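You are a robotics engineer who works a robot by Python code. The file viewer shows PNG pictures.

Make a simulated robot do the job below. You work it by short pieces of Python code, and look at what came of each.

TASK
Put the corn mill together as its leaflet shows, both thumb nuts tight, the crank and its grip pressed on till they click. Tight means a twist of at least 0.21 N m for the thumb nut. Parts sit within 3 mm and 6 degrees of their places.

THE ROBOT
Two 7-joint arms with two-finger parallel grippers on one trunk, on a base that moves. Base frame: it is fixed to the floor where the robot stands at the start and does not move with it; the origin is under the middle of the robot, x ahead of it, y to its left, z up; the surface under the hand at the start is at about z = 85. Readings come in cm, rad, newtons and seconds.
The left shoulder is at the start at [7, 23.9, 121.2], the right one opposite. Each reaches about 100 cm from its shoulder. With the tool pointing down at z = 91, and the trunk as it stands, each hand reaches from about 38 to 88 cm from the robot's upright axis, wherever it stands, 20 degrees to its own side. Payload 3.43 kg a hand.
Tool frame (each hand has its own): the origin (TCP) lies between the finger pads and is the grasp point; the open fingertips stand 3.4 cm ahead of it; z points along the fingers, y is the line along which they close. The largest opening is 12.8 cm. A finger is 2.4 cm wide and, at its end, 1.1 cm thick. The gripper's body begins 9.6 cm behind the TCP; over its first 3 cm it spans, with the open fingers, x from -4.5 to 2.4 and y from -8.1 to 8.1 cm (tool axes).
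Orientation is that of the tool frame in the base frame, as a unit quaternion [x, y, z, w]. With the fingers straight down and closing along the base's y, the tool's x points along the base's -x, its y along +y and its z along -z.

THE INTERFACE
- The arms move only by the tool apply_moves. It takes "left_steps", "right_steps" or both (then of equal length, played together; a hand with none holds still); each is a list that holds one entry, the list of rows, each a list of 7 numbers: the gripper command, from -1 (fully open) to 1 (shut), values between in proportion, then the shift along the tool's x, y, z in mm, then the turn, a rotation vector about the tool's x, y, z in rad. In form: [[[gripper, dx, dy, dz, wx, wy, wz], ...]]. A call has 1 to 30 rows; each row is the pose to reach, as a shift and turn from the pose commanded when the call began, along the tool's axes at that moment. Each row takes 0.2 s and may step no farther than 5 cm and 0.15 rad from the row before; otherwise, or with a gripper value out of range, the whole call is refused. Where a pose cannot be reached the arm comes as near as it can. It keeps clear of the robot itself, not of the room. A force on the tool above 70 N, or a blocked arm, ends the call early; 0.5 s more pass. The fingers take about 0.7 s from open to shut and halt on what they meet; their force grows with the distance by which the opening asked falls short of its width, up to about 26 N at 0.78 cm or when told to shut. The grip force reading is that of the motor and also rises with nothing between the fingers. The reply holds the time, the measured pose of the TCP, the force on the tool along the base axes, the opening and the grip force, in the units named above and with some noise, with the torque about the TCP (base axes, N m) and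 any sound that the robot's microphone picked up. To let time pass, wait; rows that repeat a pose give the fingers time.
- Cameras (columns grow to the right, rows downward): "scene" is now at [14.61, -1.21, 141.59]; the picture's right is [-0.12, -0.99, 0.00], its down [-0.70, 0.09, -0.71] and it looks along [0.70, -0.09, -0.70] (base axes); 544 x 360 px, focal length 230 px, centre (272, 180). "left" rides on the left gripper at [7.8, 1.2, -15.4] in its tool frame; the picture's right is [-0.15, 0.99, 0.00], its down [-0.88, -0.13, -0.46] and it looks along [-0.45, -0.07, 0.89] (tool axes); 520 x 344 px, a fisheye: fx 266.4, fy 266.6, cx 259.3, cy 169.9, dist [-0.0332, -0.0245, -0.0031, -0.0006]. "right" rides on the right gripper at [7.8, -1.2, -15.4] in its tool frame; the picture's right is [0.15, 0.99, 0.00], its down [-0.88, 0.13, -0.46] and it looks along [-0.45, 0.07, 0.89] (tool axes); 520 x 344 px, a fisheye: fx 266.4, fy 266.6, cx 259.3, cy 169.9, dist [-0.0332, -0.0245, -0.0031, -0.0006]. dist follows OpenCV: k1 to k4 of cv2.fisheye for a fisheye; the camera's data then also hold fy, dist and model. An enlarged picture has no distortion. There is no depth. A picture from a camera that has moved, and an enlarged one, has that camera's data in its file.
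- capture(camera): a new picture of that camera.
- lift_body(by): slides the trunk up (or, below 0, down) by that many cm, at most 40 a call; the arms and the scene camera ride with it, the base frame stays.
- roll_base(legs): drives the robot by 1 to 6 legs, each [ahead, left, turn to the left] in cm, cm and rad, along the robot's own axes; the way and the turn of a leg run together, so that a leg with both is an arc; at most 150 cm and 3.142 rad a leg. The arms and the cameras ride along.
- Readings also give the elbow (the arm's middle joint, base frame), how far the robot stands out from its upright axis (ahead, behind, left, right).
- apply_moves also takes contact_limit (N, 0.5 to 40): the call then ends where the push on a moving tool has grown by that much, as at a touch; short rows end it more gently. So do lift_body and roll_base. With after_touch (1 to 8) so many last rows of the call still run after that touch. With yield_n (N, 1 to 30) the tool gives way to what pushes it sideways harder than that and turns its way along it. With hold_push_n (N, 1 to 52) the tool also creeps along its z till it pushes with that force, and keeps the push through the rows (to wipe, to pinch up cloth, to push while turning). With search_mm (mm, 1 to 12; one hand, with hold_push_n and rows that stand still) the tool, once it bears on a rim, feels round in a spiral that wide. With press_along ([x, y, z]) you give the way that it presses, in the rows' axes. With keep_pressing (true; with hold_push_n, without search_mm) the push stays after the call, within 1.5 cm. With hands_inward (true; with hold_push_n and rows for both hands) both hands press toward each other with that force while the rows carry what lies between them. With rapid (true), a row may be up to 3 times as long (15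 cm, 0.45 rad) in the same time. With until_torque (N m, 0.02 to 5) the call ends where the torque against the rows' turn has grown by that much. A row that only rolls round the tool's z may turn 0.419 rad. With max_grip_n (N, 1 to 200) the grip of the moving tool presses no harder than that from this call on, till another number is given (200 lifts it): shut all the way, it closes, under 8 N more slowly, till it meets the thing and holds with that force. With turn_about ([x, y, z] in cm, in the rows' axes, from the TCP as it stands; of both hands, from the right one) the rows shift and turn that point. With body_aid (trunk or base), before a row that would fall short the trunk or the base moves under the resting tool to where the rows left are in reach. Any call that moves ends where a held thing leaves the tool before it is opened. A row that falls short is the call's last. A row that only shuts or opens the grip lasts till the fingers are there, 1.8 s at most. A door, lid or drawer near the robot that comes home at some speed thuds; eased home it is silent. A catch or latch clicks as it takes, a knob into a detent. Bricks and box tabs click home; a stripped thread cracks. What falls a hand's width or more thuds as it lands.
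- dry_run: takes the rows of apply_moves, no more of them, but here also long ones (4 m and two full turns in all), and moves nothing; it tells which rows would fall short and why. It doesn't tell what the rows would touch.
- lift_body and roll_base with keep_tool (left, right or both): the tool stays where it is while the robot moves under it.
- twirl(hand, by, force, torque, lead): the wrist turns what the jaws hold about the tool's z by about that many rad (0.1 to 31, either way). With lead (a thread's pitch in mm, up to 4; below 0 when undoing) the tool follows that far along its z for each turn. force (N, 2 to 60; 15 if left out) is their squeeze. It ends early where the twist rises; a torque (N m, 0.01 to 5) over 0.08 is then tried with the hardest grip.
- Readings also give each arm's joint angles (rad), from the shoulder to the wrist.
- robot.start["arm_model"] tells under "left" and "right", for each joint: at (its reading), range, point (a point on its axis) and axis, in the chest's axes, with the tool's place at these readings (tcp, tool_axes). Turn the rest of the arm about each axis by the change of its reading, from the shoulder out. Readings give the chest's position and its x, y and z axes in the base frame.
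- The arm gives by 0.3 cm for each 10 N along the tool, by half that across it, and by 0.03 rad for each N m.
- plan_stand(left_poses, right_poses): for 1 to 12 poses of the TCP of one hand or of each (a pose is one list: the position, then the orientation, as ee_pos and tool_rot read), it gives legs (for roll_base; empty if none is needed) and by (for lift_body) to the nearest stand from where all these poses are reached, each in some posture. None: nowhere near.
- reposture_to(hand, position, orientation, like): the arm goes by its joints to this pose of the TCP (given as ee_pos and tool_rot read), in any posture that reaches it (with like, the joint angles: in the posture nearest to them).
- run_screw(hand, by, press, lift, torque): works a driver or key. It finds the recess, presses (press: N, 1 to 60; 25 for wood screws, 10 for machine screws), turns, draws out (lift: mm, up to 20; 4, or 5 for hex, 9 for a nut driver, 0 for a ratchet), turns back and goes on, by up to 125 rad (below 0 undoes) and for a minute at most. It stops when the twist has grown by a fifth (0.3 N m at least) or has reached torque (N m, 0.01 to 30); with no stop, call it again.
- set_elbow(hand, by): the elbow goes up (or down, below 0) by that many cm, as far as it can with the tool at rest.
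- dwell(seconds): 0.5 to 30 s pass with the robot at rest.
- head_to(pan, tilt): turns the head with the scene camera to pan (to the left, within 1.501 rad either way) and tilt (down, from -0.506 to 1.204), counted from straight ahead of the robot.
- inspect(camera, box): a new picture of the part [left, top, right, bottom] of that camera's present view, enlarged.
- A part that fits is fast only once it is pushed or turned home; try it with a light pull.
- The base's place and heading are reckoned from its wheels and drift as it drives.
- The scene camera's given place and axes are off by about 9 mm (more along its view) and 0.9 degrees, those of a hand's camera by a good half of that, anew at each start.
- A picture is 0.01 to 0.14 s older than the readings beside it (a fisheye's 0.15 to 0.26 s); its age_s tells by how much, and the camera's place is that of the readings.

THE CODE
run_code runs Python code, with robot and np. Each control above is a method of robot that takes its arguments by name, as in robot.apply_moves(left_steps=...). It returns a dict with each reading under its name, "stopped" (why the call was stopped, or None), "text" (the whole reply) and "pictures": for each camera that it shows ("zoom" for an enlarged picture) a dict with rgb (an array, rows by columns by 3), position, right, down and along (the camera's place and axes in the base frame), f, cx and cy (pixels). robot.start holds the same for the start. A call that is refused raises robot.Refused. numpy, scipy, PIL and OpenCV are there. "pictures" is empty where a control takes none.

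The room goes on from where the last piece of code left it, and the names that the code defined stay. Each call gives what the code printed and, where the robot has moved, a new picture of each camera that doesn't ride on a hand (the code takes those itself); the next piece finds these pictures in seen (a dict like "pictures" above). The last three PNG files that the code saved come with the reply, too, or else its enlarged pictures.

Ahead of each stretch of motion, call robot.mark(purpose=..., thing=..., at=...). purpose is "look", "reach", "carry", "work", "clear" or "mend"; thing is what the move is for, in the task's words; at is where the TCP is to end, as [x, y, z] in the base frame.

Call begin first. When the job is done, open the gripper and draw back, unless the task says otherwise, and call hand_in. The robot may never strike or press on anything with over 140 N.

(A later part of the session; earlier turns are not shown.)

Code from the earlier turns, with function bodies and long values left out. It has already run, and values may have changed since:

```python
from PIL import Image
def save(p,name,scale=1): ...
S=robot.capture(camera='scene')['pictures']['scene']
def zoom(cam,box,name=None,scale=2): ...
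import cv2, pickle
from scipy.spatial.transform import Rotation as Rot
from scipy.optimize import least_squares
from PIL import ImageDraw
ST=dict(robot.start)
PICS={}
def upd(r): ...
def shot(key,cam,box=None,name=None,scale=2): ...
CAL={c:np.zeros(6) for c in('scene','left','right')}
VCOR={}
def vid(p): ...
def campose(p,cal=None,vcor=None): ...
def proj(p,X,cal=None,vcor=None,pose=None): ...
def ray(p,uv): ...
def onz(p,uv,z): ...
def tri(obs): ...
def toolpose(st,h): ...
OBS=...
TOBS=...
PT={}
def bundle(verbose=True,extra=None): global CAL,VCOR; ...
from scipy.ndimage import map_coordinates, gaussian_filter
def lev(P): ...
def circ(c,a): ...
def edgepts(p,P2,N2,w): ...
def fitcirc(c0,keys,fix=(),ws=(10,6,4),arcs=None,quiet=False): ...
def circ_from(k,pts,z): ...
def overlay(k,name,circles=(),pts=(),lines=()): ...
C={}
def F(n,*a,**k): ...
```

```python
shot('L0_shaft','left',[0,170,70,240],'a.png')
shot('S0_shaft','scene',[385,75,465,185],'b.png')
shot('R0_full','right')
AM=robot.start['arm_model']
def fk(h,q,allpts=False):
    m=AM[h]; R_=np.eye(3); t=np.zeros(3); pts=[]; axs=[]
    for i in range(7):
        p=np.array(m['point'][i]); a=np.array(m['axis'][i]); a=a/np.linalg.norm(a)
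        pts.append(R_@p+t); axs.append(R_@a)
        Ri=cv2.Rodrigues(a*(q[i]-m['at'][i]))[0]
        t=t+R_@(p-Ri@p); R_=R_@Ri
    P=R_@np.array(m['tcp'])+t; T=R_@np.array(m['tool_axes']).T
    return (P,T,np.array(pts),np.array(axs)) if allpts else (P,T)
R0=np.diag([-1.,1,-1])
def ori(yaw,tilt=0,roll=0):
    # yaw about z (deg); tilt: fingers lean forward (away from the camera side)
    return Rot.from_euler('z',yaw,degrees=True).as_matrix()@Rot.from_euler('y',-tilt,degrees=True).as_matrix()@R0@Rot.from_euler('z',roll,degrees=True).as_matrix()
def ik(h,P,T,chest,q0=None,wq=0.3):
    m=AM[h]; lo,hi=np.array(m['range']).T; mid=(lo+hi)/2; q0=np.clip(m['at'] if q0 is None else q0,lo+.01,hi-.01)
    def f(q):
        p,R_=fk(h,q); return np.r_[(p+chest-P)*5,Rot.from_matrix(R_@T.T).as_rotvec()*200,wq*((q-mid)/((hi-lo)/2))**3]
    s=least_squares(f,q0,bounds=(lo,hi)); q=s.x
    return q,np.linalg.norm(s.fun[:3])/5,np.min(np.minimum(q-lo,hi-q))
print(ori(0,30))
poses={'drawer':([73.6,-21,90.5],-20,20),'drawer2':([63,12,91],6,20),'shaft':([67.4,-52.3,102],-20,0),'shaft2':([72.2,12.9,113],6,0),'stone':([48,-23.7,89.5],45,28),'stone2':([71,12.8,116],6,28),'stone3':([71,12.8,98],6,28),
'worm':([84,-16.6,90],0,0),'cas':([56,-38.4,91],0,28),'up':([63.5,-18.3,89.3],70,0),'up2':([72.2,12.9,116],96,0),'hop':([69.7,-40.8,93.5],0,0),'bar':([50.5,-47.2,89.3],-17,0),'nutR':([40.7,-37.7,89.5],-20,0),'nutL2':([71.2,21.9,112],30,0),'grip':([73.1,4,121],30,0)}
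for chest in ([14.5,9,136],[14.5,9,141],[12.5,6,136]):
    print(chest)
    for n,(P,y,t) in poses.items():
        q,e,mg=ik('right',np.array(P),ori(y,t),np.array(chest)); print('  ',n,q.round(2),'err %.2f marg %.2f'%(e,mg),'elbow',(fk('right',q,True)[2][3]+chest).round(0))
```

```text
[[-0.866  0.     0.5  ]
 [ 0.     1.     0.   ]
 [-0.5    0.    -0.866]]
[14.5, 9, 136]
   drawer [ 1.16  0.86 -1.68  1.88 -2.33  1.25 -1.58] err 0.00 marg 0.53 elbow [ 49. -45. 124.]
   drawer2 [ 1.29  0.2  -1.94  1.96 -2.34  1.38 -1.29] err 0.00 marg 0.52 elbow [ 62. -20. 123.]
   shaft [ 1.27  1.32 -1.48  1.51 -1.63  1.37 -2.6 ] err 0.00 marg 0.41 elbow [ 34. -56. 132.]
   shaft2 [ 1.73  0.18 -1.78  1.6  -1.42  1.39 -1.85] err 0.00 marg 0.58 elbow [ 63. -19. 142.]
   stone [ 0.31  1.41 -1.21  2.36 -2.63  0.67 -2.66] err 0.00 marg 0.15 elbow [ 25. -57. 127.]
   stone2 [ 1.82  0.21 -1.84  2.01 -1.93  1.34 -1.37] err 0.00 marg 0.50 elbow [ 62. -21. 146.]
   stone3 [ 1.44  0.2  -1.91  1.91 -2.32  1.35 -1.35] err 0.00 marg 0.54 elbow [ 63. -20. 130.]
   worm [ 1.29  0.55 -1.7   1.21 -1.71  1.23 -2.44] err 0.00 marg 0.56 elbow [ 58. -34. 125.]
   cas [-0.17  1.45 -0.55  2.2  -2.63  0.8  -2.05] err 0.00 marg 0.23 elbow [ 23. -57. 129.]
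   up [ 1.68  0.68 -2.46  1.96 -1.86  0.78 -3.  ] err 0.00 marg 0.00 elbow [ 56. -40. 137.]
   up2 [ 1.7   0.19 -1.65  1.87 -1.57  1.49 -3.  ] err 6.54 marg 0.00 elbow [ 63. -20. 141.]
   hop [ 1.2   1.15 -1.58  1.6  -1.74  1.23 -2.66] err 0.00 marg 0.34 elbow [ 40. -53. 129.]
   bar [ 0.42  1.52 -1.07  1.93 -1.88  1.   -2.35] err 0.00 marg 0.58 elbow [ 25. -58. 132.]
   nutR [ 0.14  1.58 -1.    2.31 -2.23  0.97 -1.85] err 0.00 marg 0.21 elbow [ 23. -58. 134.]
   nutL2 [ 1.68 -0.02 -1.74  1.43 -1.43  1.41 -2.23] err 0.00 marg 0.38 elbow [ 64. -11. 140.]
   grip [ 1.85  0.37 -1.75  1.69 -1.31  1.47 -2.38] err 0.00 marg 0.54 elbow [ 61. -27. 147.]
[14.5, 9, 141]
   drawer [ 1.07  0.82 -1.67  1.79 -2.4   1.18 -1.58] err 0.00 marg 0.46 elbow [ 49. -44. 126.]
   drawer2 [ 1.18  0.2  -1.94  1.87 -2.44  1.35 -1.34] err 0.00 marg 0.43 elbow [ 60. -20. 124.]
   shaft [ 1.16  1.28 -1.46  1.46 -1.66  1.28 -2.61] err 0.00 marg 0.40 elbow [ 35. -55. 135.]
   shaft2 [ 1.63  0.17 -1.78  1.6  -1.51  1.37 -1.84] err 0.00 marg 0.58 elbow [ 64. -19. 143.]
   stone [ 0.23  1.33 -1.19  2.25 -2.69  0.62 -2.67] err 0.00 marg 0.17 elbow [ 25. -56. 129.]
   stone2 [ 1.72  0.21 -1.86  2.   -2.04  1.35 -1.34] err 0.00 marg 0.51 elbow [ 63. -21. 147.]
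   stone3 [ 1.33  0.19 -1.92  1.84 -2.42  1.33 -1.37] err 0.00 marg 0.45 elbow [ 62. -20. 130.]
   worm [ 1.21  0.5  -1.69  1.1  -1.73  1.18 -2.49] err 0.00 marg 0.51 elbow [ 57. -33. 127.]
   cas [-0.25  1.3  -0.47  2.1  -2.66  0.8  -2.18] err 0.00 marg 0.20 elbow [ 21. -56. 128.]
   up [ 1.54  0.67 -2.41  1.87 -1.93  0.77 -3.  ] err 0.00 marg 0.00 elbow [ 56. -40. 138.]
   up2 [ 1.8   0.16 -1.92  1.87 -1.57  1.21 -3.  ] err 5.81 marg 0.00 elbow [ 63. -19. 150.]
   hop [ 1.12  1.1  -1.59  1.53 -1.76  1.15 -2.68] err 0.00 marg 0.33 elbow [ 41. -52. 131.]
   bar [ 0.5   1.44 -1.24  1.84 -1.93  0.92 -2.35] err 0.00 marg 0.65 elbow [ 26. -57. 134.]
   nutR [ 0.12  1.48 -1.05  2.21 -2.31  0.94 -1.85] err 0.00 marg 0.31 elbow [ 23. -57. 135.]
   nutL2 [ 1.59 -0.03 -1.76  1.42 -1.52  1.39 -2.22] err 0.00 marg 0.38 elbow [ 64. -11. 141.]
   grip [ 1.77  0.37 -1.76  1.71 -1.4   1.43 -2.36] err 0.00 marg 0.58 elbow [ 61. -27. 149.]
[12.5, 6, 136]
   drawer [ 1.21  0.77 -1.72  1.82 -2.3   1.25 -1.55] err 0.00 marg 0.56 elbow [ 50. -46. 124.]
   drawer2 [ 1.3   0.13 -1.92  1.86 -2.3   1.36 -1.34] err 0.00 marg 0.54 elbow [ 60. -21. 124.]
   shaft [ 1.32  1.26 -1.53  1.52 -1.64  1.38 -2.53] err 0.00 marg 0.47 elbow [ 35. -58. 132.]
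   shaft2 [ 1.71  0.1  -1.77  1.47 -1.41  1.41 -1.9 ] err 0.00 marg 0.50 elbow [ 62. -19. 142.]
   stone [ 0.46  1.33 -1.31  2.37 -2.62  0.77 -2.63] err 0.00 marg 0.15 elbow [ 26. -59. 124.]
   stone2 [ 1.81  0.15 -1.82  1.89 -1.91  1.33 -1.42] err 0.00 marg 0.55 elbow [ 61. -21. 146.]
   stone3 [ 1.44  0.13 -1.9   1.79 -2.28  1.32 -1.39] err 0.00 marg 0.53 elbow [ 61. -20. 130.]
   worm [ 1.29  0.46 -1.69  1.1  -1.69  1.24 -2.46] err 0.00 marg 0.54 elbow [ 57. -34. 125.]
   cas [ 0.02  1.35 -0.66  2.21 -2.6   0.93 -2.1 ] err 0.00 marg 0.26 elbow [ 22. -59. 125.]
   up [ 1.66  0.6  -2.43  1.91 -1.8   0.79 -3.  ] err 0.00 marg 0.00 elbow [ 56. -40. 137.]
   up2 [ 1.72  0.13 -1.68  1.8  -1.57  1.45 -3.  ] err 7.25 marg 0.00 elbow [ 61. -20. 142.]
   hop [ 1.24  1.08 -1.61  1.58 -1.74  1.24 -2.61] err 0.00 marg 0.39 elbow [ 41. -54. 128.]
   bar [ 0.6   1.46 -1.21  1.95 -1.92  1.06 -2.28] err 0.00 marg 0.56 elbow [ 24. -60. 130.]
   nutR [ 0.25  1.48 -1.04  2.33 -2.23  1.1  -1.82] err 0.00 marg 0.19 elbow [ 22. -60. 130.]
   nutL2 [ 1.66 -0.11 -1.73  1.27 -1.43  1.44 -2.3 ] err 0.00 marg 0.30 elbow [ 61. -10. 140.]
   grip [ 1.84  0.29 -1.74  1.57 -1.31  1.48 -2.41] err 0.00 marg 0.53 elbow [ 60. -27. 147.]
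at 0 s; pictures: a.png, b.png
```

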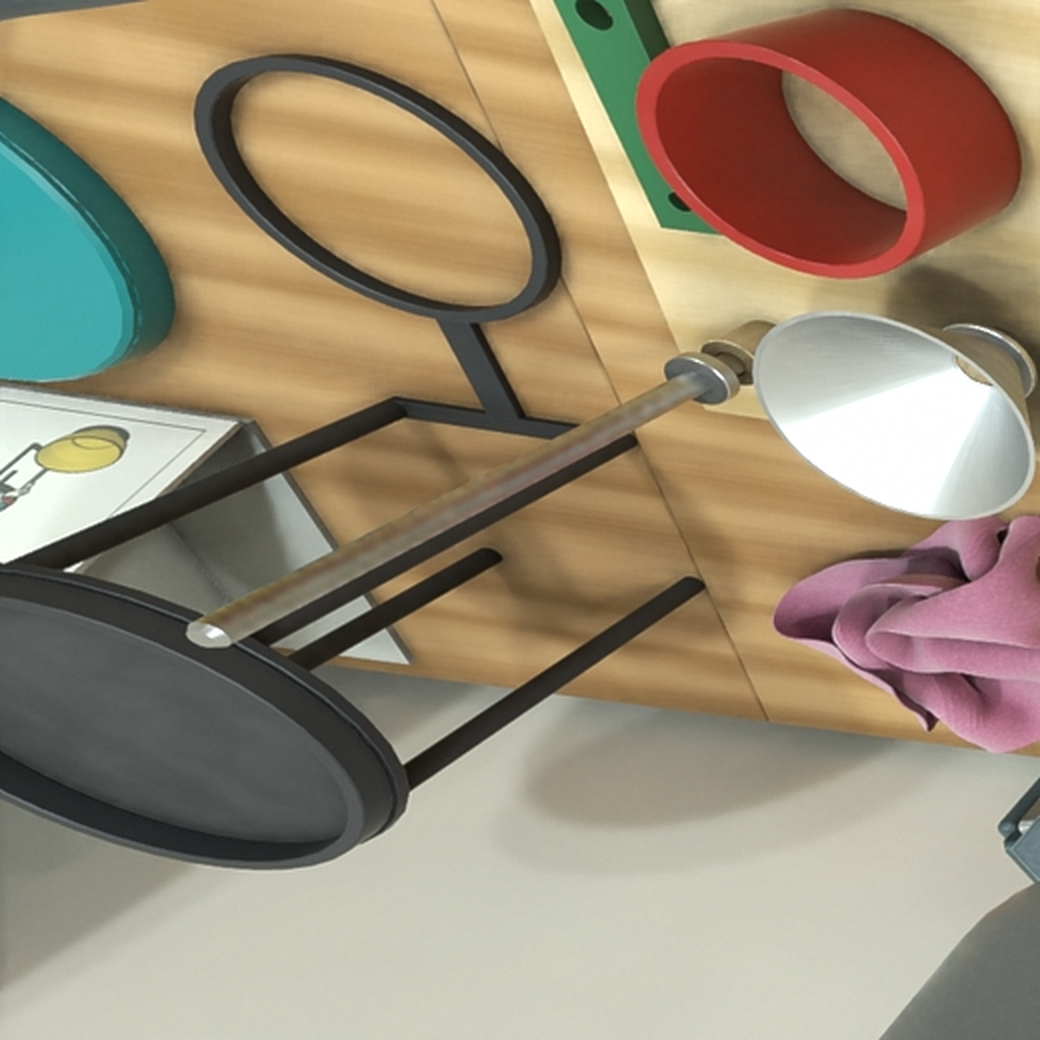

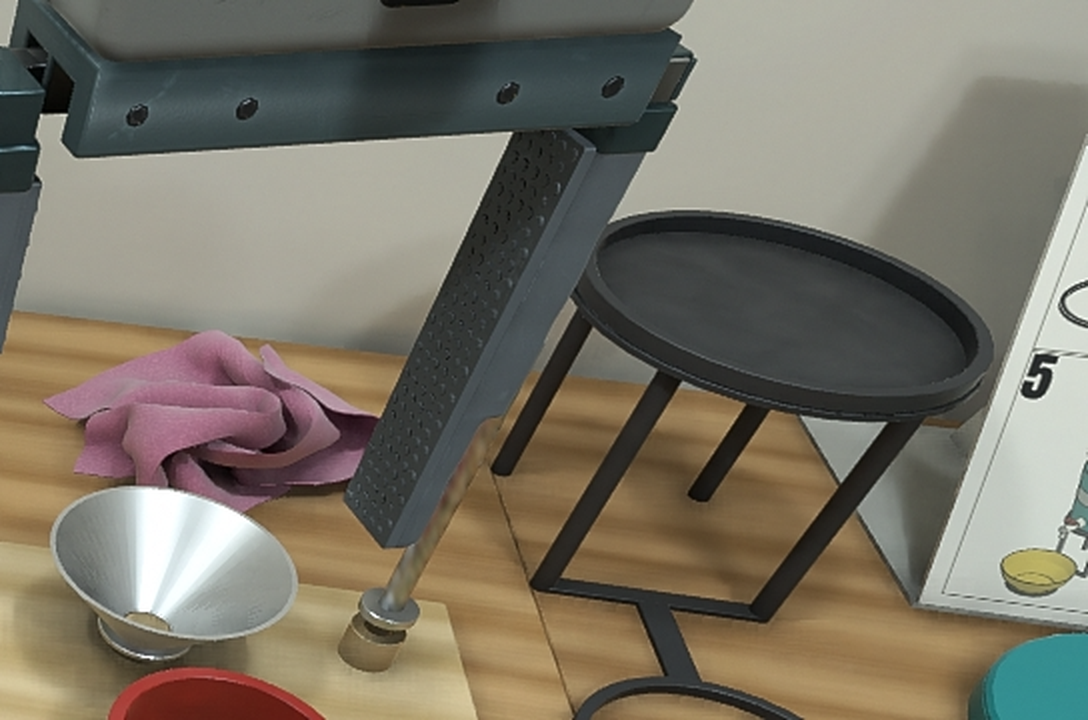

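```python
col=tri([('L0_shaft',(697,378)),('S0_hopper',(760,426))]); print('collar',col)
F('collar',[*col,1.25],['L0_shaft','S0_hopper'],ws=(4,3))
for z in (104,105,106,107): print(onz('L0_shaft',(207,633),z))
print('grip top',tri([('L0_board',(503,510)),('R0_up',(713,138)),('S0_up',(527,348))]))
print('grip bottom',circ_from('S0_up',[(475,440),(490,465),(517,474),(545,463),(556,440)],85.72),circ_from('L0_board',[(560,445),(585,441),(612,456),(626,486)],85.72))
print('knob',tri([('S0_drawer',(619,531)),('R0_up',(461,599)),('L0_board',(637,892))]))
PICS['S0_full']=dict(S,cam='scene',key='S0_full',st=dict(ST))
print('table edge',[onz('S0_full',uv,84.9) for uv in [(188,401),(920,555),(1087,588)]])
print('leaflet bottom',[onz('S0_full',uv,84.9) for uv in [(338,280),(530,317)]])
for z in (108,110,112): print('leaflet top',onz('S0_full',(551,145),z))
print('stand',[onz('S0_shaft',uv,84.9) for uv in [(500,470),(540,585),(762,615),(700,495)]])
print('stand top',circ_from('S0_shaft',[(575,270),(700,209),(993,350),(880,410)],102),circ_from('L0_shaft',[(0,567),(250,640),(380,800),(250,868),(0,780)],102))
def fray(p,uv):
    pt=cv2.fisheye.undistortPoints(np.array([[[uv[0]/2,uv[1]/2]]],float),np.array([[p['f'],0,p['cx']],[0,p['fy'],p['cy']],[0,0,1]]),np.array(p['dist']))[0,0]
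    Cc,M=campose(p); d=M@np.array([*pt,1]); return Cc,d/np.linalg.norm(d)
for uv in [(553,5),(590,52),(692,68),(775,22)]:
    Cc,d=fray(PICS['R0_full'],uv); print([ (Cc+d*(z-Cc[2])/d[2]).round(0) for z in (10,25)])
```

```text
collar [ 67.154 -52.083  89.333]
collar circle [ 67.287 -52.202  89.327   1.344] med res 0.51 inl 106 / 127
[ 68.025 -54.872 104.   ]
[ 67.316 -52.385 105.   ]
[ 66.608 -49.899 106.   ]
[ 65.9   -47.412 107.   ]
grip top [ 54.931 -16.242  90.658]
grip bottom [ 55.101 -16.286  85.72    1.329] [ 55.005 -16.314  85.72    1.322]
knob [ 70.429 -19.866  88.135]
table edge [array([69.238, 48.556, 84.9  ]), array([ 32.326, -49.85 ,  84.9  ]), array([ 26.454, -66.274,  84.9  ])]
leaflet bottom [array([100.23 ,  31.117,  84.9  ]), array([83.078, -7.578, 84.9  ])]
leaflet top [105.804 -14.513 108.   ]
leaflet top [100.352 -13.758 110.   ]
leaflet top [ 94.9   -13.004 112.   ]
stand [array([ 82.543, -69.561,  84.9  ]), array([ 72.215, -65.7  ,  84.9  ]), array([ 68.316, -76.363,  84.9  ]), array([ 78.68 , -80.077,  84.9  ])]
stand top [ 73.36  -70.291 102.      9.151] [ 73.597 -67.826 102.      9.304]
[array([ 18., -19.,  10.]), array([ 21., -20.,  25.])]
[array([ 28., -10.,  10.]), array([ 29., -11.,  25.])]
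[array([26., 14., 10.]), array([27., 10., 25.])]
[array([ 6., 34., 10.]), array([10., 27., 25.])]
at 0 s; pictures: none, as the robot has not moved
```

```python
print('walls',[onz('S0_full',uv,0).round(0) for uv in [(0,400),(125,352),(215,365)]])
print('stick2',[onz('R0_stone',uv,86.3).round(2) for uv in [(645,750),(676,764),(568,945),(535,927)]])
chest=np.array([13.5,8,135.])
poses={'drawer':([73.6,-21,90.5],-20,15),'drawer2':([63,12,91],6,15),'shaft':([67.4,-52.3,103],-10,0),'shaft2':([72.2,12.9,113],6,0),'stone':([49.8,-22.2,89.5],30,-20),'stoneb':([49,-23.7,89.5],-90,-20),'stone2':([73,13,116],6,-20),'stone3':([73,13,98],6,-20),
'worm':([84,-16.6,90],6,0),'cas':([58,-38.4,91],0,-20),'up':([63.5,-18.3,89.3],-110,0),'up2':([72.2,12.9,116],-84,0),'hop':([69.7,-40.8,93.5],0,0),'bar':([50.5,-47.2,89.3],-17,0),'nutR':([40.7,-37.7,89.5],-20,0),'nutL2':([71.2,21.9,112],0,0),'crank':([49,-29.4,89.5],-110,0),'grip':([73.1,4,121],-84,0)}
for n,(P,y,t) in poses.items():
    q,e,mg=ik('right',np.array(P),ori(y,t),chest); print('  ',n,q.round(2),'err %.2f marg %.2f'%(e,mg),'elbow',(fk('right',q,True)[2][3]+chest).round(0))
for az,dist,z,tilt in [(120,26,112,55),(116,28,112,55),(120,26,114,50)]:
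    P=np.array([72.2+dist*np.cos(np.radians(az)),12.9+dist*np.sin(np.radians(az)),z])
    q,e,mg=ik('left',P,ori(az-180,tilt),chest); print(P,q.round(2),'err %.2f marg %.2f'%(e,mg),'elbow',(fk('left',q,True)[2][3]+chest).round(0),'cam',P+ori(az-180,tilt)@[7.8,1.2,-15.4])
```

```text
walls [array([161., 200.,   0.]), array([184., 164.,   0.]), array([170., 122.,   0.])]
stick2 [array([ 51.78, -18.94,  86.3 ]), array([ 51.95, -18.34,  86.3 ]), array([ 55.68, -19.69,  86.3 ]), array([ 55.42, -20.36,  86.3 ])]
   drawer [ 1.22  0.82 -1.69  1.82 -2.17  1.24 -1.65] err 0.00 marg 0.69 elbow [ 49. -45. 124.]
   drawer2 [ 1.32  0.18 -1.9   1.89 -2.2   1.35 -1.38] err 0.00 marg 0.59 elbow [ 61. -21. 124.]
   shaft [ 1.35  1.3  -1.52  1.52 -1.62  1.41 -2.75] err 0.00 marg 0.25 elbow [ 34. -56. 132.]
   shaft2 [ 1.74  0.15 -1.77  1.55 -1.4   1.4  -1.88] err 0.00 marg 0.55 elbow [ 62. -19. 142.]
   stone [ 1.24  0.91 -1.88  2.13 -1.82  1.46 -2.38] err 0.00 marg 0.39 elbow [ 47. -48. 125.]
   stoneb [ 0.49  1.29 -1.11  2.23 -1.91  1.01 -0.71] err 0.00 marg 0.29 elbow [ 28. -56. 123.]
   stone2 [ 1.74  0.03 -1.8   1.15 -1.03  1.64 -2.18] err 0.00 marg 0.37 elbow [ 62. -14. 142.]
   stone3 [ 1.42  0.01 -1.77  1.06 -1.32  1.54 -2.22] err 0.00 marg 0.41 elbow [ 62. -13. 128.]
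   worm [ 1.31  0.52 -1.7   1.17 -1.68  1.25 -2.56] err 0.00 marg 0.44 elbow [ 57. -34. 125.]
   cas [ 1.19  1.14 -1.66  1.7  -1.6   1.46 -2.58] err 0.00 marg 0.42 elbow [ 39. -53. 127.]
   up [ 1.16  0.87 -1.66  1.95 -1.98  1.31 -0.07] err 0.00 marg 0.56 elbow [ 48. -46. 123.]
   up2 [ 1.8   0.15 -1.78  1.54 -1.33  1.41 -0.32] err 0.00 marg 0.55 elbow [ 62. -19. 144.]
   hop [ 1.24  1.13 -1.59  1.6  -1.73  1.25 -2.64] err 0.00 marg 0.36 elbow [ 40. -53. 128.]
   bar [ 0.49  1.5  -1.1   1.95 -1.88  1.04 -2.33] err 0.00 marg 0.57 elbow [ 24. -58. 131.]
   nutR [ 0.17  1.56 -0.98  2.33 -2.2   1.02 -1.85] err 0.00 marg 0.19 elbow [ 22. -59. 132.]
   nutL2 [ 1.7  -0.05 -1.75  1.37 -1.4   1.42 -1.74] err 0.00 marg 0.35 elbow [ 62. -10. 140.]
   crank [ 0.74  1.27 -1.36  2.28 -2.14  1.29 -0.16] err 0.00 marg 0.23 elbow [ 31. -56. 124.]
   grip [ 1.9   0.33 -1.8   1.63 -1.26  1.44 -0.43] err 0.00 marg 0.57 elbow [ 59. -27. 148.]
[ 59.2    35.417 112.   ] [ 0.15  1.43 -0.37  2.34  1.67 -0.59 -0.43] err 0.00 marg 0.18 elbow [ 24.  74. 128.] cam [ 51.695  50.816 114.444]
[ 59.926  38.066 112.   ] [-0.05  1.18  0.04  2.23  1.76 -0.97 -0.61] err 0.00 marg 0.28 elbow [ 23.  72. 119.] cam [ 53.513  53.952 114.444]
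[ 59.2    35.417 114.   ] [ 0.36  1.42 -0.47  2.36  1.63 -0.75 -0.3 ] err 0.00 marg 0.15 elbow [ 25.  74. 129.] cam [ 51.834  50.575 117.924]
at 0 s; pictures: none, as the robot has not moved
```

```python
def show(r,h='right'):
    print('t',r.get('time_s'),'stopped:',r['stopped'])
    for hh in ([h] if h!='both' else ['left','right']):
        P,T=toolpose(r,hh); E=Rot.from_matrix(T@R0.T).as_euler('ZYX',degrees=True)
        print(hh,P,'yaw %.2f tilt %.2f side %.2f'%(E[0],-E[1],E[2]),'F',r[hh+'_contact_force'],'T',r[hh+'_torque'],'w',r[hh+'_gripper_width'],r[hh+'_gripper_force'],'q',r[hh+'_joint angles'])
    known=set(robot.start)
    ex={k:v for k,v in r.items() if k not in known}
    if ex: print(ex)
robot.mark(purpose='reach',thing='drawer',at=[73.2,-20.8,90.7])
r=upd(robot.lift_body(by=14)); print(r['text'])
shot('S1_full','scene',None,'a.png')
```

```text
time_s: 2.1
left_ee_pos: [56.29, 12.55, 129.4]
left_tool_rot: [0.0, 1.0, 0.0, -0.001]
left_contact_force: [0.3, 0.0, 0.1]
left_torque: [-0.03, -0.01, -0.02]
left_gripper_width: 12.8
left_gripper_force: 0.1
left_joint angles: [1.621, 0.489, -1.131, 1.794, 1.728, -2.011, 1.351]
left_elbow: [46.21, 41.47, 138.44]
right_ee_pos: [46.58, -23.42, 130.62]
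right_tool_rot: [0.0, 1.0, 0.0, -0.001]
right_contact_force: [0.1, 0.0, -0.5]
right_torque: [0.04, 0.0, -0.03]
right_gripper_width: 12.8
right_gripper_force: 0.1
right_joint angles: [1.651, 0.798, -1.068, 2.126, -1.204, 2.005, -1.717]
right_elbow: [38.64, -52.62, 139.0]
trunk travel left (down, up): [-83.2, 10.8]
robot x, y, heading: [-0.34, -0.14, 0.003]
stands out: [61.2, 29.9, 49.3, 60.8]
chest position: [0.47, -0.08, 135.11]
chest axes: [[1.0, 0.0, -0.0036], [0.0, 1.0, 0.0004], [0.0036, -0.0004, 1.0]]
head pan, tilt: [-0.126, 0.777]
at 2 s; pictures: scene, a.png
```

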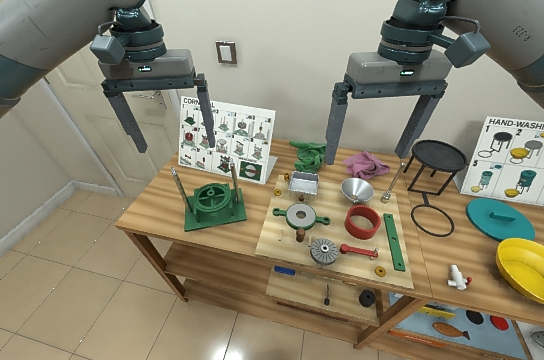

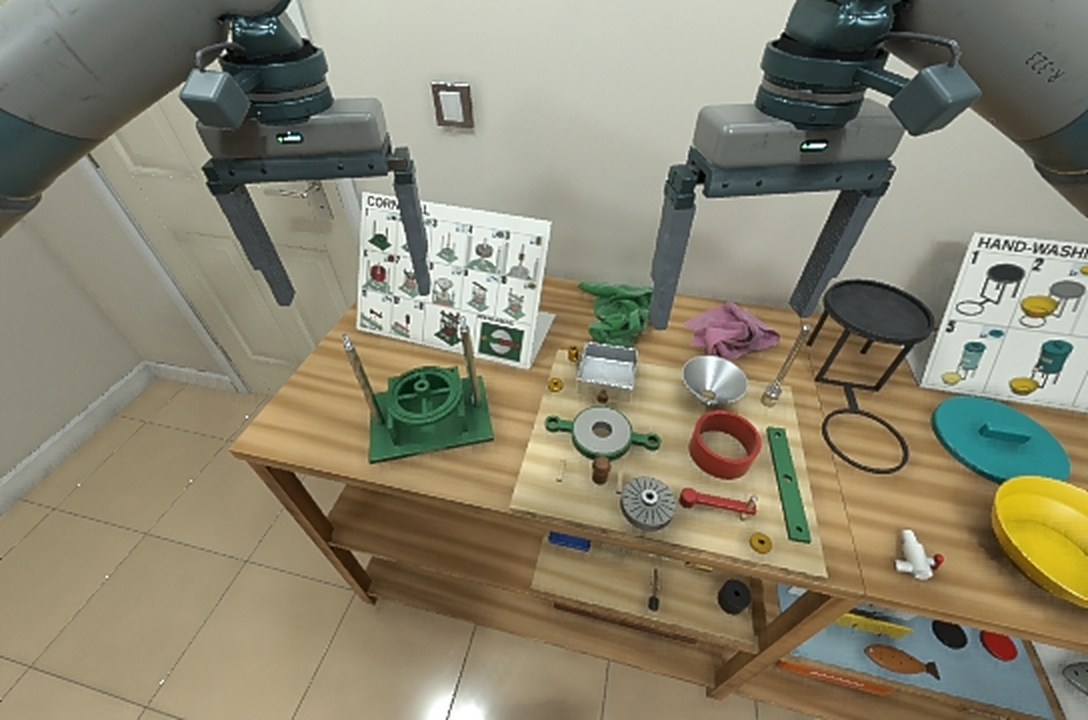

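```python
CN={'S':'scene','L':'left','R':'right'}
def zat(key,X,size,name=None,minpx=None):
    # enlarged picture centred on the 3D point X, about size cm across
    v=key.split('_')[0]; cam=CN[v[0]]
    if v+'_full' not in PICS: shot(v+'_full',cam)
    p=PICS[v+'_full']; u=proj(p,np.array(X[:3],float))/2; d=np.linalg.norm(np.array(X[:3])-p['position'])
    H,W=p['rgb'].shape[:2]
    if not(3<u[0]<W-3 and 3<u[1]<H-3): return None
    h=max(size/d*p['f']/2,minpx or (30 if cam=='scene' else 40))
    box=[max(u[0]-h,0),max(u[1]-h,0),min(u[0]+h,W),min(u[1]+h,H)]
    return shot(key,cam,box,name)
LM={'hub':0.628,'stone':0.68,'upR':0.905,'upL':0.905,'upC':1.8,'barC':0.698,'barN':0.495,'barF':0.495,'worm':0.646}
def lmobs(n,k,r=None,X=None,search=24):
    p=PICS[k]; X=PT[n] if X is None else X; c=np.r_[X,r or LM[n]]
    a=np.linspace(0,2*np.pi,60,endpoint=False); P2=proj(p,circ(c,a)); c2=proj(p,c[:3])
    T=proj(p,circ(c,a+1e-3))-P2; T/=np.linalg.norm(T,axis=1)[:,None]; N2=np.stack([T[:,1],-T[:,0]],-1)
    if '_g' not in p:
        im=np.stack([gaussian_filter(p['rgb'][...,i].astype(float),0.8) for i in range(3)],-1); p['_g']=np.gradient(im,axis=(0,1))
    gy,gx=p['_g']; H,W=gx.shape[:2]
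    o=np.mgrid[-search:search+1:2,-search:search+1:2].reshape(2,-1).T
    Q=((P2[None]+o[:,None])/2).astype(int); qx=np.clip(Q[...,0],0,W-1); qy=np.clip(Q[...,1],0,H-1)
    g=np.linalg.norm(gx[qy,qx]*N2[None,:,0,None]+gy[qy,qx]*N2[None,:,1,None],axis=-1)
    sh=o[np.sqrt(g).mean(1).argmax()].astype(float); dr=0
    for w in (5,3,3):
        E,ok=edgepts(p,P2+sh+dr*N2,N2,w)
        if ok.sum()<20: return None,0
        s=least_squares(lambda x:(((P2+x[:2]+x[2]*N2-E)*N2).sum(1))[ok],[*sh,dr],loss='cauchy'); sh=s.x[:2]; dr=s.x[2]
    return c2+sh,(abs(s.fun)<1.2).sum()/60
def addview(v,names,size=9):
    for n in names:
        k=v+'_'+n
        if zat(k,PT[n],size) is None: print(k,'out'); continue
        uv,q=lmobs(n,k)
        if uv is None: print(k,'fail'); continue
        print(k,'shift',(uv-proj(PICS[k],PT[n])).round(1),'q %.2f'%q, 'px/cm %.0f'%(2*PICS[k]['f']/np.linalg.norm(PT[n]-PICS[k]['position'])))
        if q>0.72: OBS[n]=[o for o in OBS[n] if o[0]!=k]+[(k,tuple(uv))]
for n in LM:
    new=[]
    for k,uv in OBS[n]:
        u,q=lmobs(n,k,search=6); print(n,k,None if u is None else (u-uv).round(1),round(q,2))
        new.append((k,tuple(u) if q>0.72 else uv))
    OBS[n]=new
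addview('S1',LM); addview('L1',['hub','stone','upR','upC','barC','barN']); addview('R1',['stone','upR','upL','upC','barC','barN','worm'])
shot('S1_leaf','scene',[172,92,232,142],'a.png')
zat('S1_shaft',[67.3,-52.3,96],20,'b.png')
zat('L1_mill',[72.2,12.9,98],24,'c.png');
```

```text
hub L0_ring [0.1 0.6] 1.0
hub S0_base [-0.3  0.1] 1.0
stone L0_board [0.1 0.2] 1.0
stone S0_crank [0.4 1.5] 0.95
stone R0_stone [0.  1.7] 1.0
upR L0_board [ 0.1 -0.6] 1.0
upR S0_up [ 0.2 -0.1] 1.0
upR R0_up [-0.1  1.6] 1.0
upL S0_up [0.3 0.4] 1.0
upL R0_up [0.1 1.6] 1.0
upC L0_board [1.6 0.5] 1.0
upC S0_up [0.1 1.8] 1.0
upC R0_up [-0.2 -0.1] 1.0
barC S0_right [-0.4  0.3] 0.92
barC R0_bar [-0.4  1.1] 1.0
barN S0_right [-0.3  0.5] 1.0
barN R0_bar [-0.3  1.4] 1.0
barF S0_right [-0.   0.8] 1.0
barF R0_bar [0.1 0.6] 1.0
worm S0_drawer [0.3 1.1] 1.0
worm R0_up [0.6 1.5] 0.65
S1_hub shift [-0.8  2.2] q 1.00 px/cm 32
S1_stone shift [0.6 2.1] q 0.95 px/cm 36
S1_upR shift [0.4 1.6] q 1.00 px/cm 32
S1_upL shift [0.4 1.4] q 1.00 px/cm 32
S1_upC shift [0.1 2.8] q 1.00 px/cm 32
S1_barC shift [0.8 1.6] q 1.00 px/cm 31
S1_barN shift [0.8 2.2] q 1.00 px/cm 32
S1_barF shift [0.8 1.9] q 0.93 px/cm 29
S1_worm shift [0.4 1. ] q 1.00 px/cm 28
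L1_hub shift [3.9 3.9] q 1.00 px/cm 61
L1_stone shift [-2.   2.3] q 1.00 px/cm 27
L1_upR shift [-1.6  3.6] q 1.00 px/cm 29
L1_upC shift [0.8 3.2] q 1.00 px/cm 38
L1_barC shift [-2.1  2.4] q 0.93 px/cm 13
L1_barN shift [-1.3  0.8] q 1.00 px/cm 7
R1_stone shift [1.5 1.9] q 1.00 px/cm 53
R1_upR shift [-2.9  1.2] q 0.98 px/cm 53
R1_upL shift [-3.   5.4] q 0.93 px/cm 50
R1_upC shift [-2.4  2.3] q 1.00 px/cm 53
R1_barC shift [-2.9 -2.7] q 1.00 px/cm 37
R1_barN shift [-1.2 -3.8] q 1.00 px/cm 34
R1_worm shift [-6.6  5.3] q 1.00 px/cm 44
at 2 s; pictures: a.png, b.png, c.png
```

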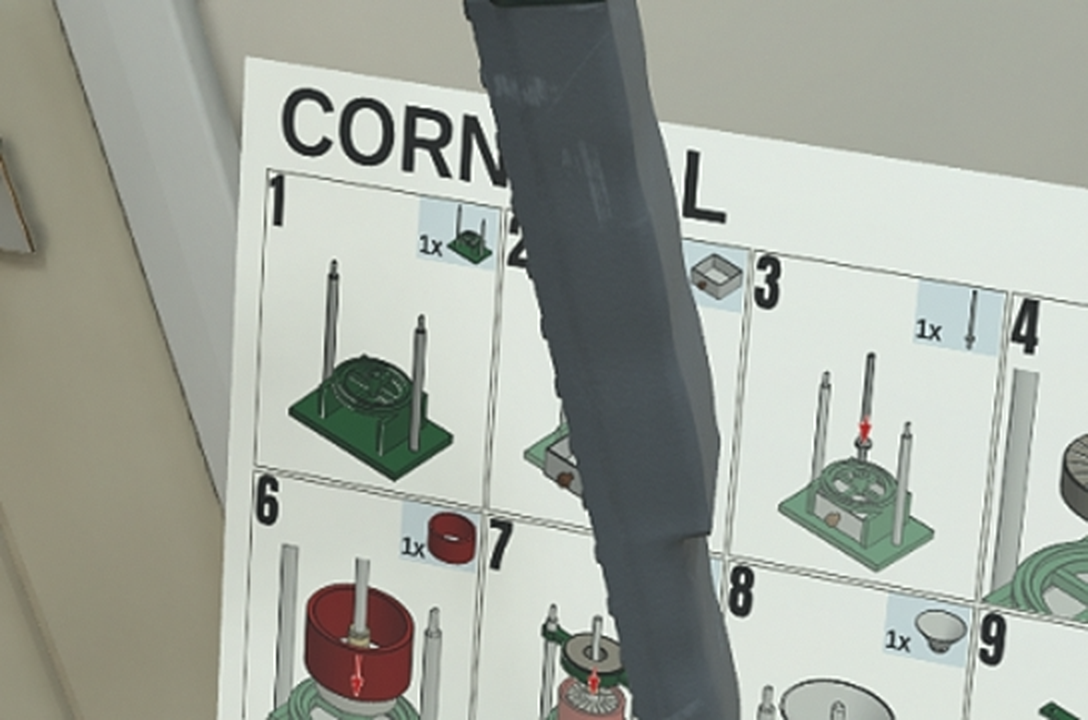

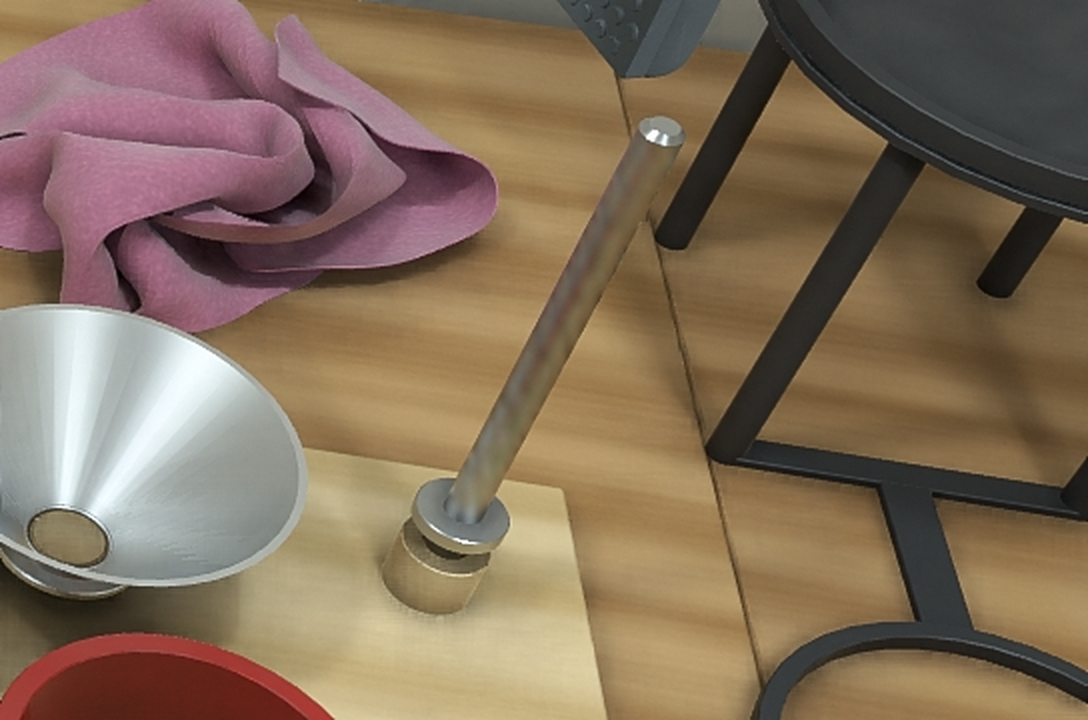

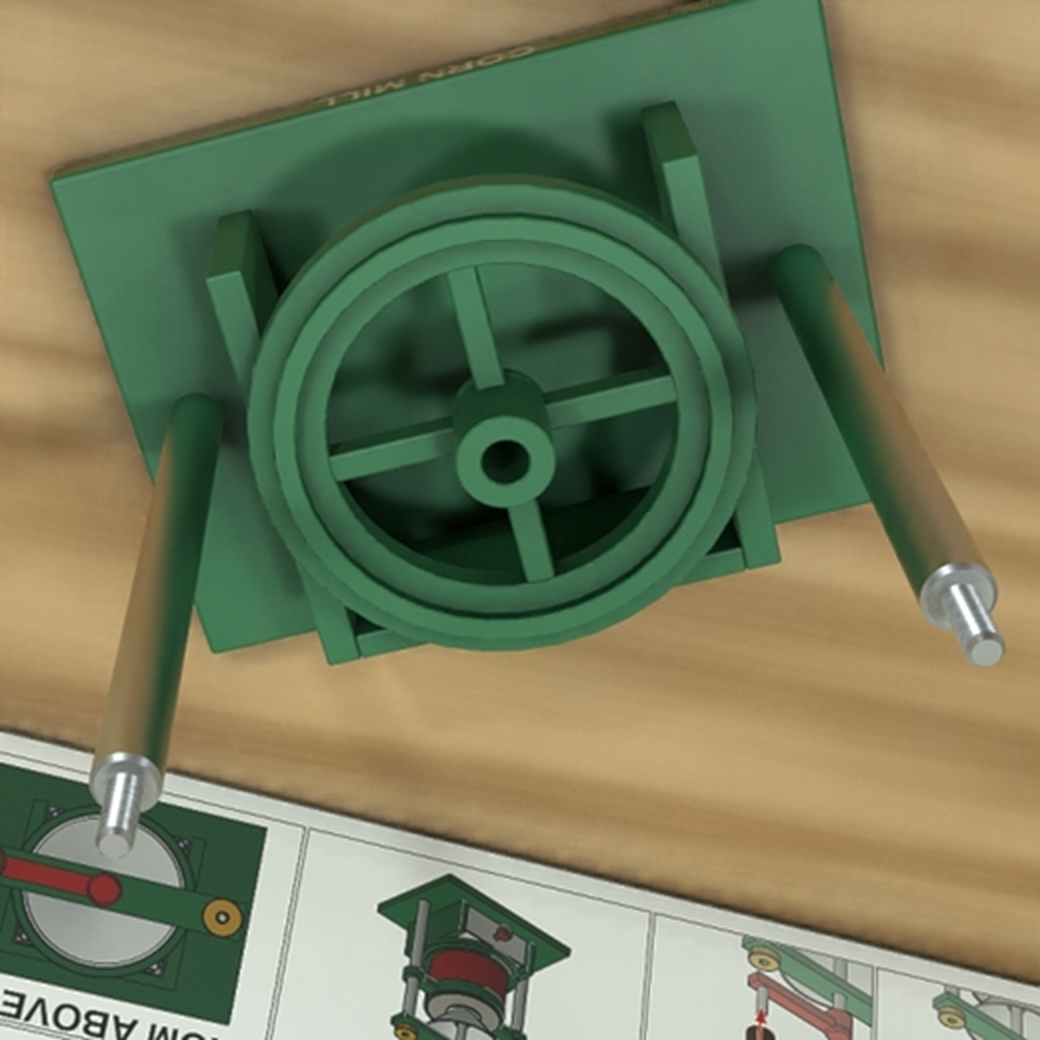

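```python
for n,uv in {'postL':(986,651),'shL':(958,596),'plFR':(52,184),'plBR':(214,653),'wRFo':(208,278),'wRFi':(240,271),'wLFi':(665,161),'wLFo':(697,154),'wRBo':(331,665),'wLBo':(779,560)}.items(): OBS[n].append(('L1_mill',uv))
OBS['postR']=[('L1_mill',(115,845)),('S0_posts',(941,185))]; OBS['shR']=[('L1_mill',(126,783)),('S0_posts',(953,251))]
def lev(P):
    o=[]
    for grp in (['plFL','plFR','plBR'],['wLFi','wLFo','wRFo','wRFi','wRBo','wLBo'],['upR','upL'],['nutL','nutR'],['barN','barC','barF'],['drFL','drFR','drBR'],['postL','postR'],['shL','shR']):
        z=np.array([P[g][2] for g in grp]); o+=list((z-z.mean())/0.03)
    o+=list((P['postL'][:2]-P['shL'][:2])/0.02)+list((P['postR'][:2]-P['shR'][:2])/0.02)+list(((P['shL']+P['shR'])/2-P['hub'])[:2]/0.03)
    return o
bundle(extra=lev)
zat('R1_shaft',[67.3,-52.3,96],22,'a.png'); zat('R1_drawer',[77,-22,88],20,'b.png'); zat('R1_hop',[69.7,-40.8,90],16); zat('S1_hop',[69.7,-40.8,90],16)
r=upd(robot.roll_base(legs=[[13,8,0]])); print(r['text'])
```

```text
res shL L0_base [-0.284  4.683]
  fing R0_bar 1 -1 [2.098 0.97 ]
  fing R0_bar -1 -1 [-0.781 -1.722]
  fing R0_base 1 1 [ 1.043 -0.36 ]
  fing R0_base -1 1 [0.324 0.902]
  fing L0_board 1 -1 [ 0.524 -0.576]
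  fing L0_board -1 -1 [-1.     0.836]
  fing L0_base 1 1 [-0.703 -0.795]
  fing L0_base -1 1 [-0.053  0.174]
  fing S0_posts 1 1 [ 2.721 -1.801]
  fing S0_posts -1 1 [ 2.546 -0.06 ]
  fing S0_hopper 1 -1 [-1.769 -0.406]
  fing S0_hopper -1 -1 [-0.432 -0.962]
  fing S0_drawer 1 1 [ 1.951 -0.834]
cost 43.596760519028976 fg [1.146 6.49  3.395]
scene [ 0.603 -0.264  0.868] [-0.136 -0.107  0.107] sd [0.12  0.113 0.103] [0.113 0.113 0.074]
left [-0.194  0.286 -0.501] [-0.18  -0.274  0.326] sd [0.049 0.063 0.11 ] [0.127 0.102 0.082]
right [ 0.121 -0.296  0.469] [-0.377  0.247  0.083] sd [0.048 0.062 0.108] [0.119 0.096 0.087]
plFL [63.342 23.072 85.978] [0.102 0.079 0.142]
plFR [65.635  1.225 85.979] [0.096 0.056 0.141]
plBR [81.451  2.874 85.983] [0.133 0.073 0.143]
wLFi [65.936 18.086 91.335] [0.09  0.062 0.13 ]
wLFo [65.881 18.912 91.329] [0.091 0.062 0.13 ]
wRFo [67.252  5.828 91.334] [0.089 0.053 0.13 ]
wRFi [67.187  6.71  91.334] [0.089 0.053 0.13 ]
wRBo [79.383  7.068 91.325] [0.119 0.067 0.131]
wLBo [77.992 20.183 91.339] [0.119 0.075 0.132]
hub [72.369 12.964 94.325] [0.087 0.053 0.136]
wLFib [65.996 18.02  86.197] [0.127 0.074 0.181]
wRFob [67.26   5.835 86.193] [0.126 0.061 0.175]
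postL [ 71.421  21.993 108.181] [0.086 0.059 0.117]
shL [ 71.414  21.987 105.936] [0.086 0.059 0.119]
stone [ 49.135 -22.734  88.994] [0.08  0.047 0.125]
upC [ 63.605 -18.375  87.721] [0.091 0.053 0.13 ]
upR [ 60.485 -26.872  87.362] [0.093 0.059 0.132]
upL [66.761 -9.892 87.358] [0.101 0.055 0.134]
bdFL [51.938 -0.612 85.448] [0.091 0.056 0.151]
crH [ 49.139 -29.461  87.831] [0.087 0.061 0.138]
crP [ 45.998 -38.001  90.694] [0.088 0.08  0.155]
nutR [ 40.709 -37.794  87.044] [0.09  0.076 0.144]
nutL [ 76.353 -11.695  87.029] [0.149 0.065 0.145]
barN [ 41.953 -44.573  86.683] [0.098 0.094 0.157]
barC [ 50.581 -47.25   86.683] [0.106 0.103 0.157]
barF [ 59.22  -49.925  86.682] [0.126 0.124 0.16 ]
drFL [ 74.371 -15.67   89.883] [0.123 0.061 0.142]
drFR [ 70.731 -25.561  89.891] [0.111 0.069 0.139]
drBR [ 80.866 -29.29   89.899] [0.15  0.084 0.143]
worm [ 84.347 -16.679  88.464] [0.154 0.072 0.169]
st1 [55.449 -9.29  86.161] [0.087 0.049 0.135]
postR [ 73.339   3.962 108.18 ] [0.086 0.047 0.117]
shR [ 73.334   3.959 105.946] [0.086 0.047 0.119]
time_s: 4.5
left_ee_pos: [69.09, 20.68, 129.46]
left_tool_rot: [0.0, 1.0, 0.0, -0.001]
left_contact_force: [0.4, 0.7, 0.5]
left_torque: [0.02, 0.03, 0.01]
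left_gripper_width: 12.8
left_gripper_force: 0.0
left_joint angles: [1.623, 0.489, -1.129, 1.794, 1.728, -2.011, 1.351]
left_elbow: [58.84, 49.37, 138.59]
right_ee_pos: [59.35, -15.32, 130.72]
right_tool_rot: [-0.001, 1.0, 0.001, -0.001]
right_contact_force: [-0.4, -1.0, 0.6]
right_torque: [0.01, 0.02, 0.03]
right_gripper_width: 12.8
right_gripper_force: 0.0
right_joint angles: [1.653, 0.798, -1.068, 2.126, -1.203, 2.005, -1.717]
right_elbow: [52.05, -44.86, 139.42]
trunk travel left (down, up): [-83.1, 10.9]
robot x, y, heading: [12.8, 8.27, 0.0]
stands out: [61.1, 29.9, 49.2, 60.9]
chest position: [13.25, 7.87, 135.05]
chest axes: [[1.0, 0.0013, -0.0036], [-0.0012, 1.0, 0.0007], [0.0036, -0.0007, 1.0]]
head pan, tilt: [-0.126, 0.777]
at 4 s; pictures: scene, a.png, b.png
```

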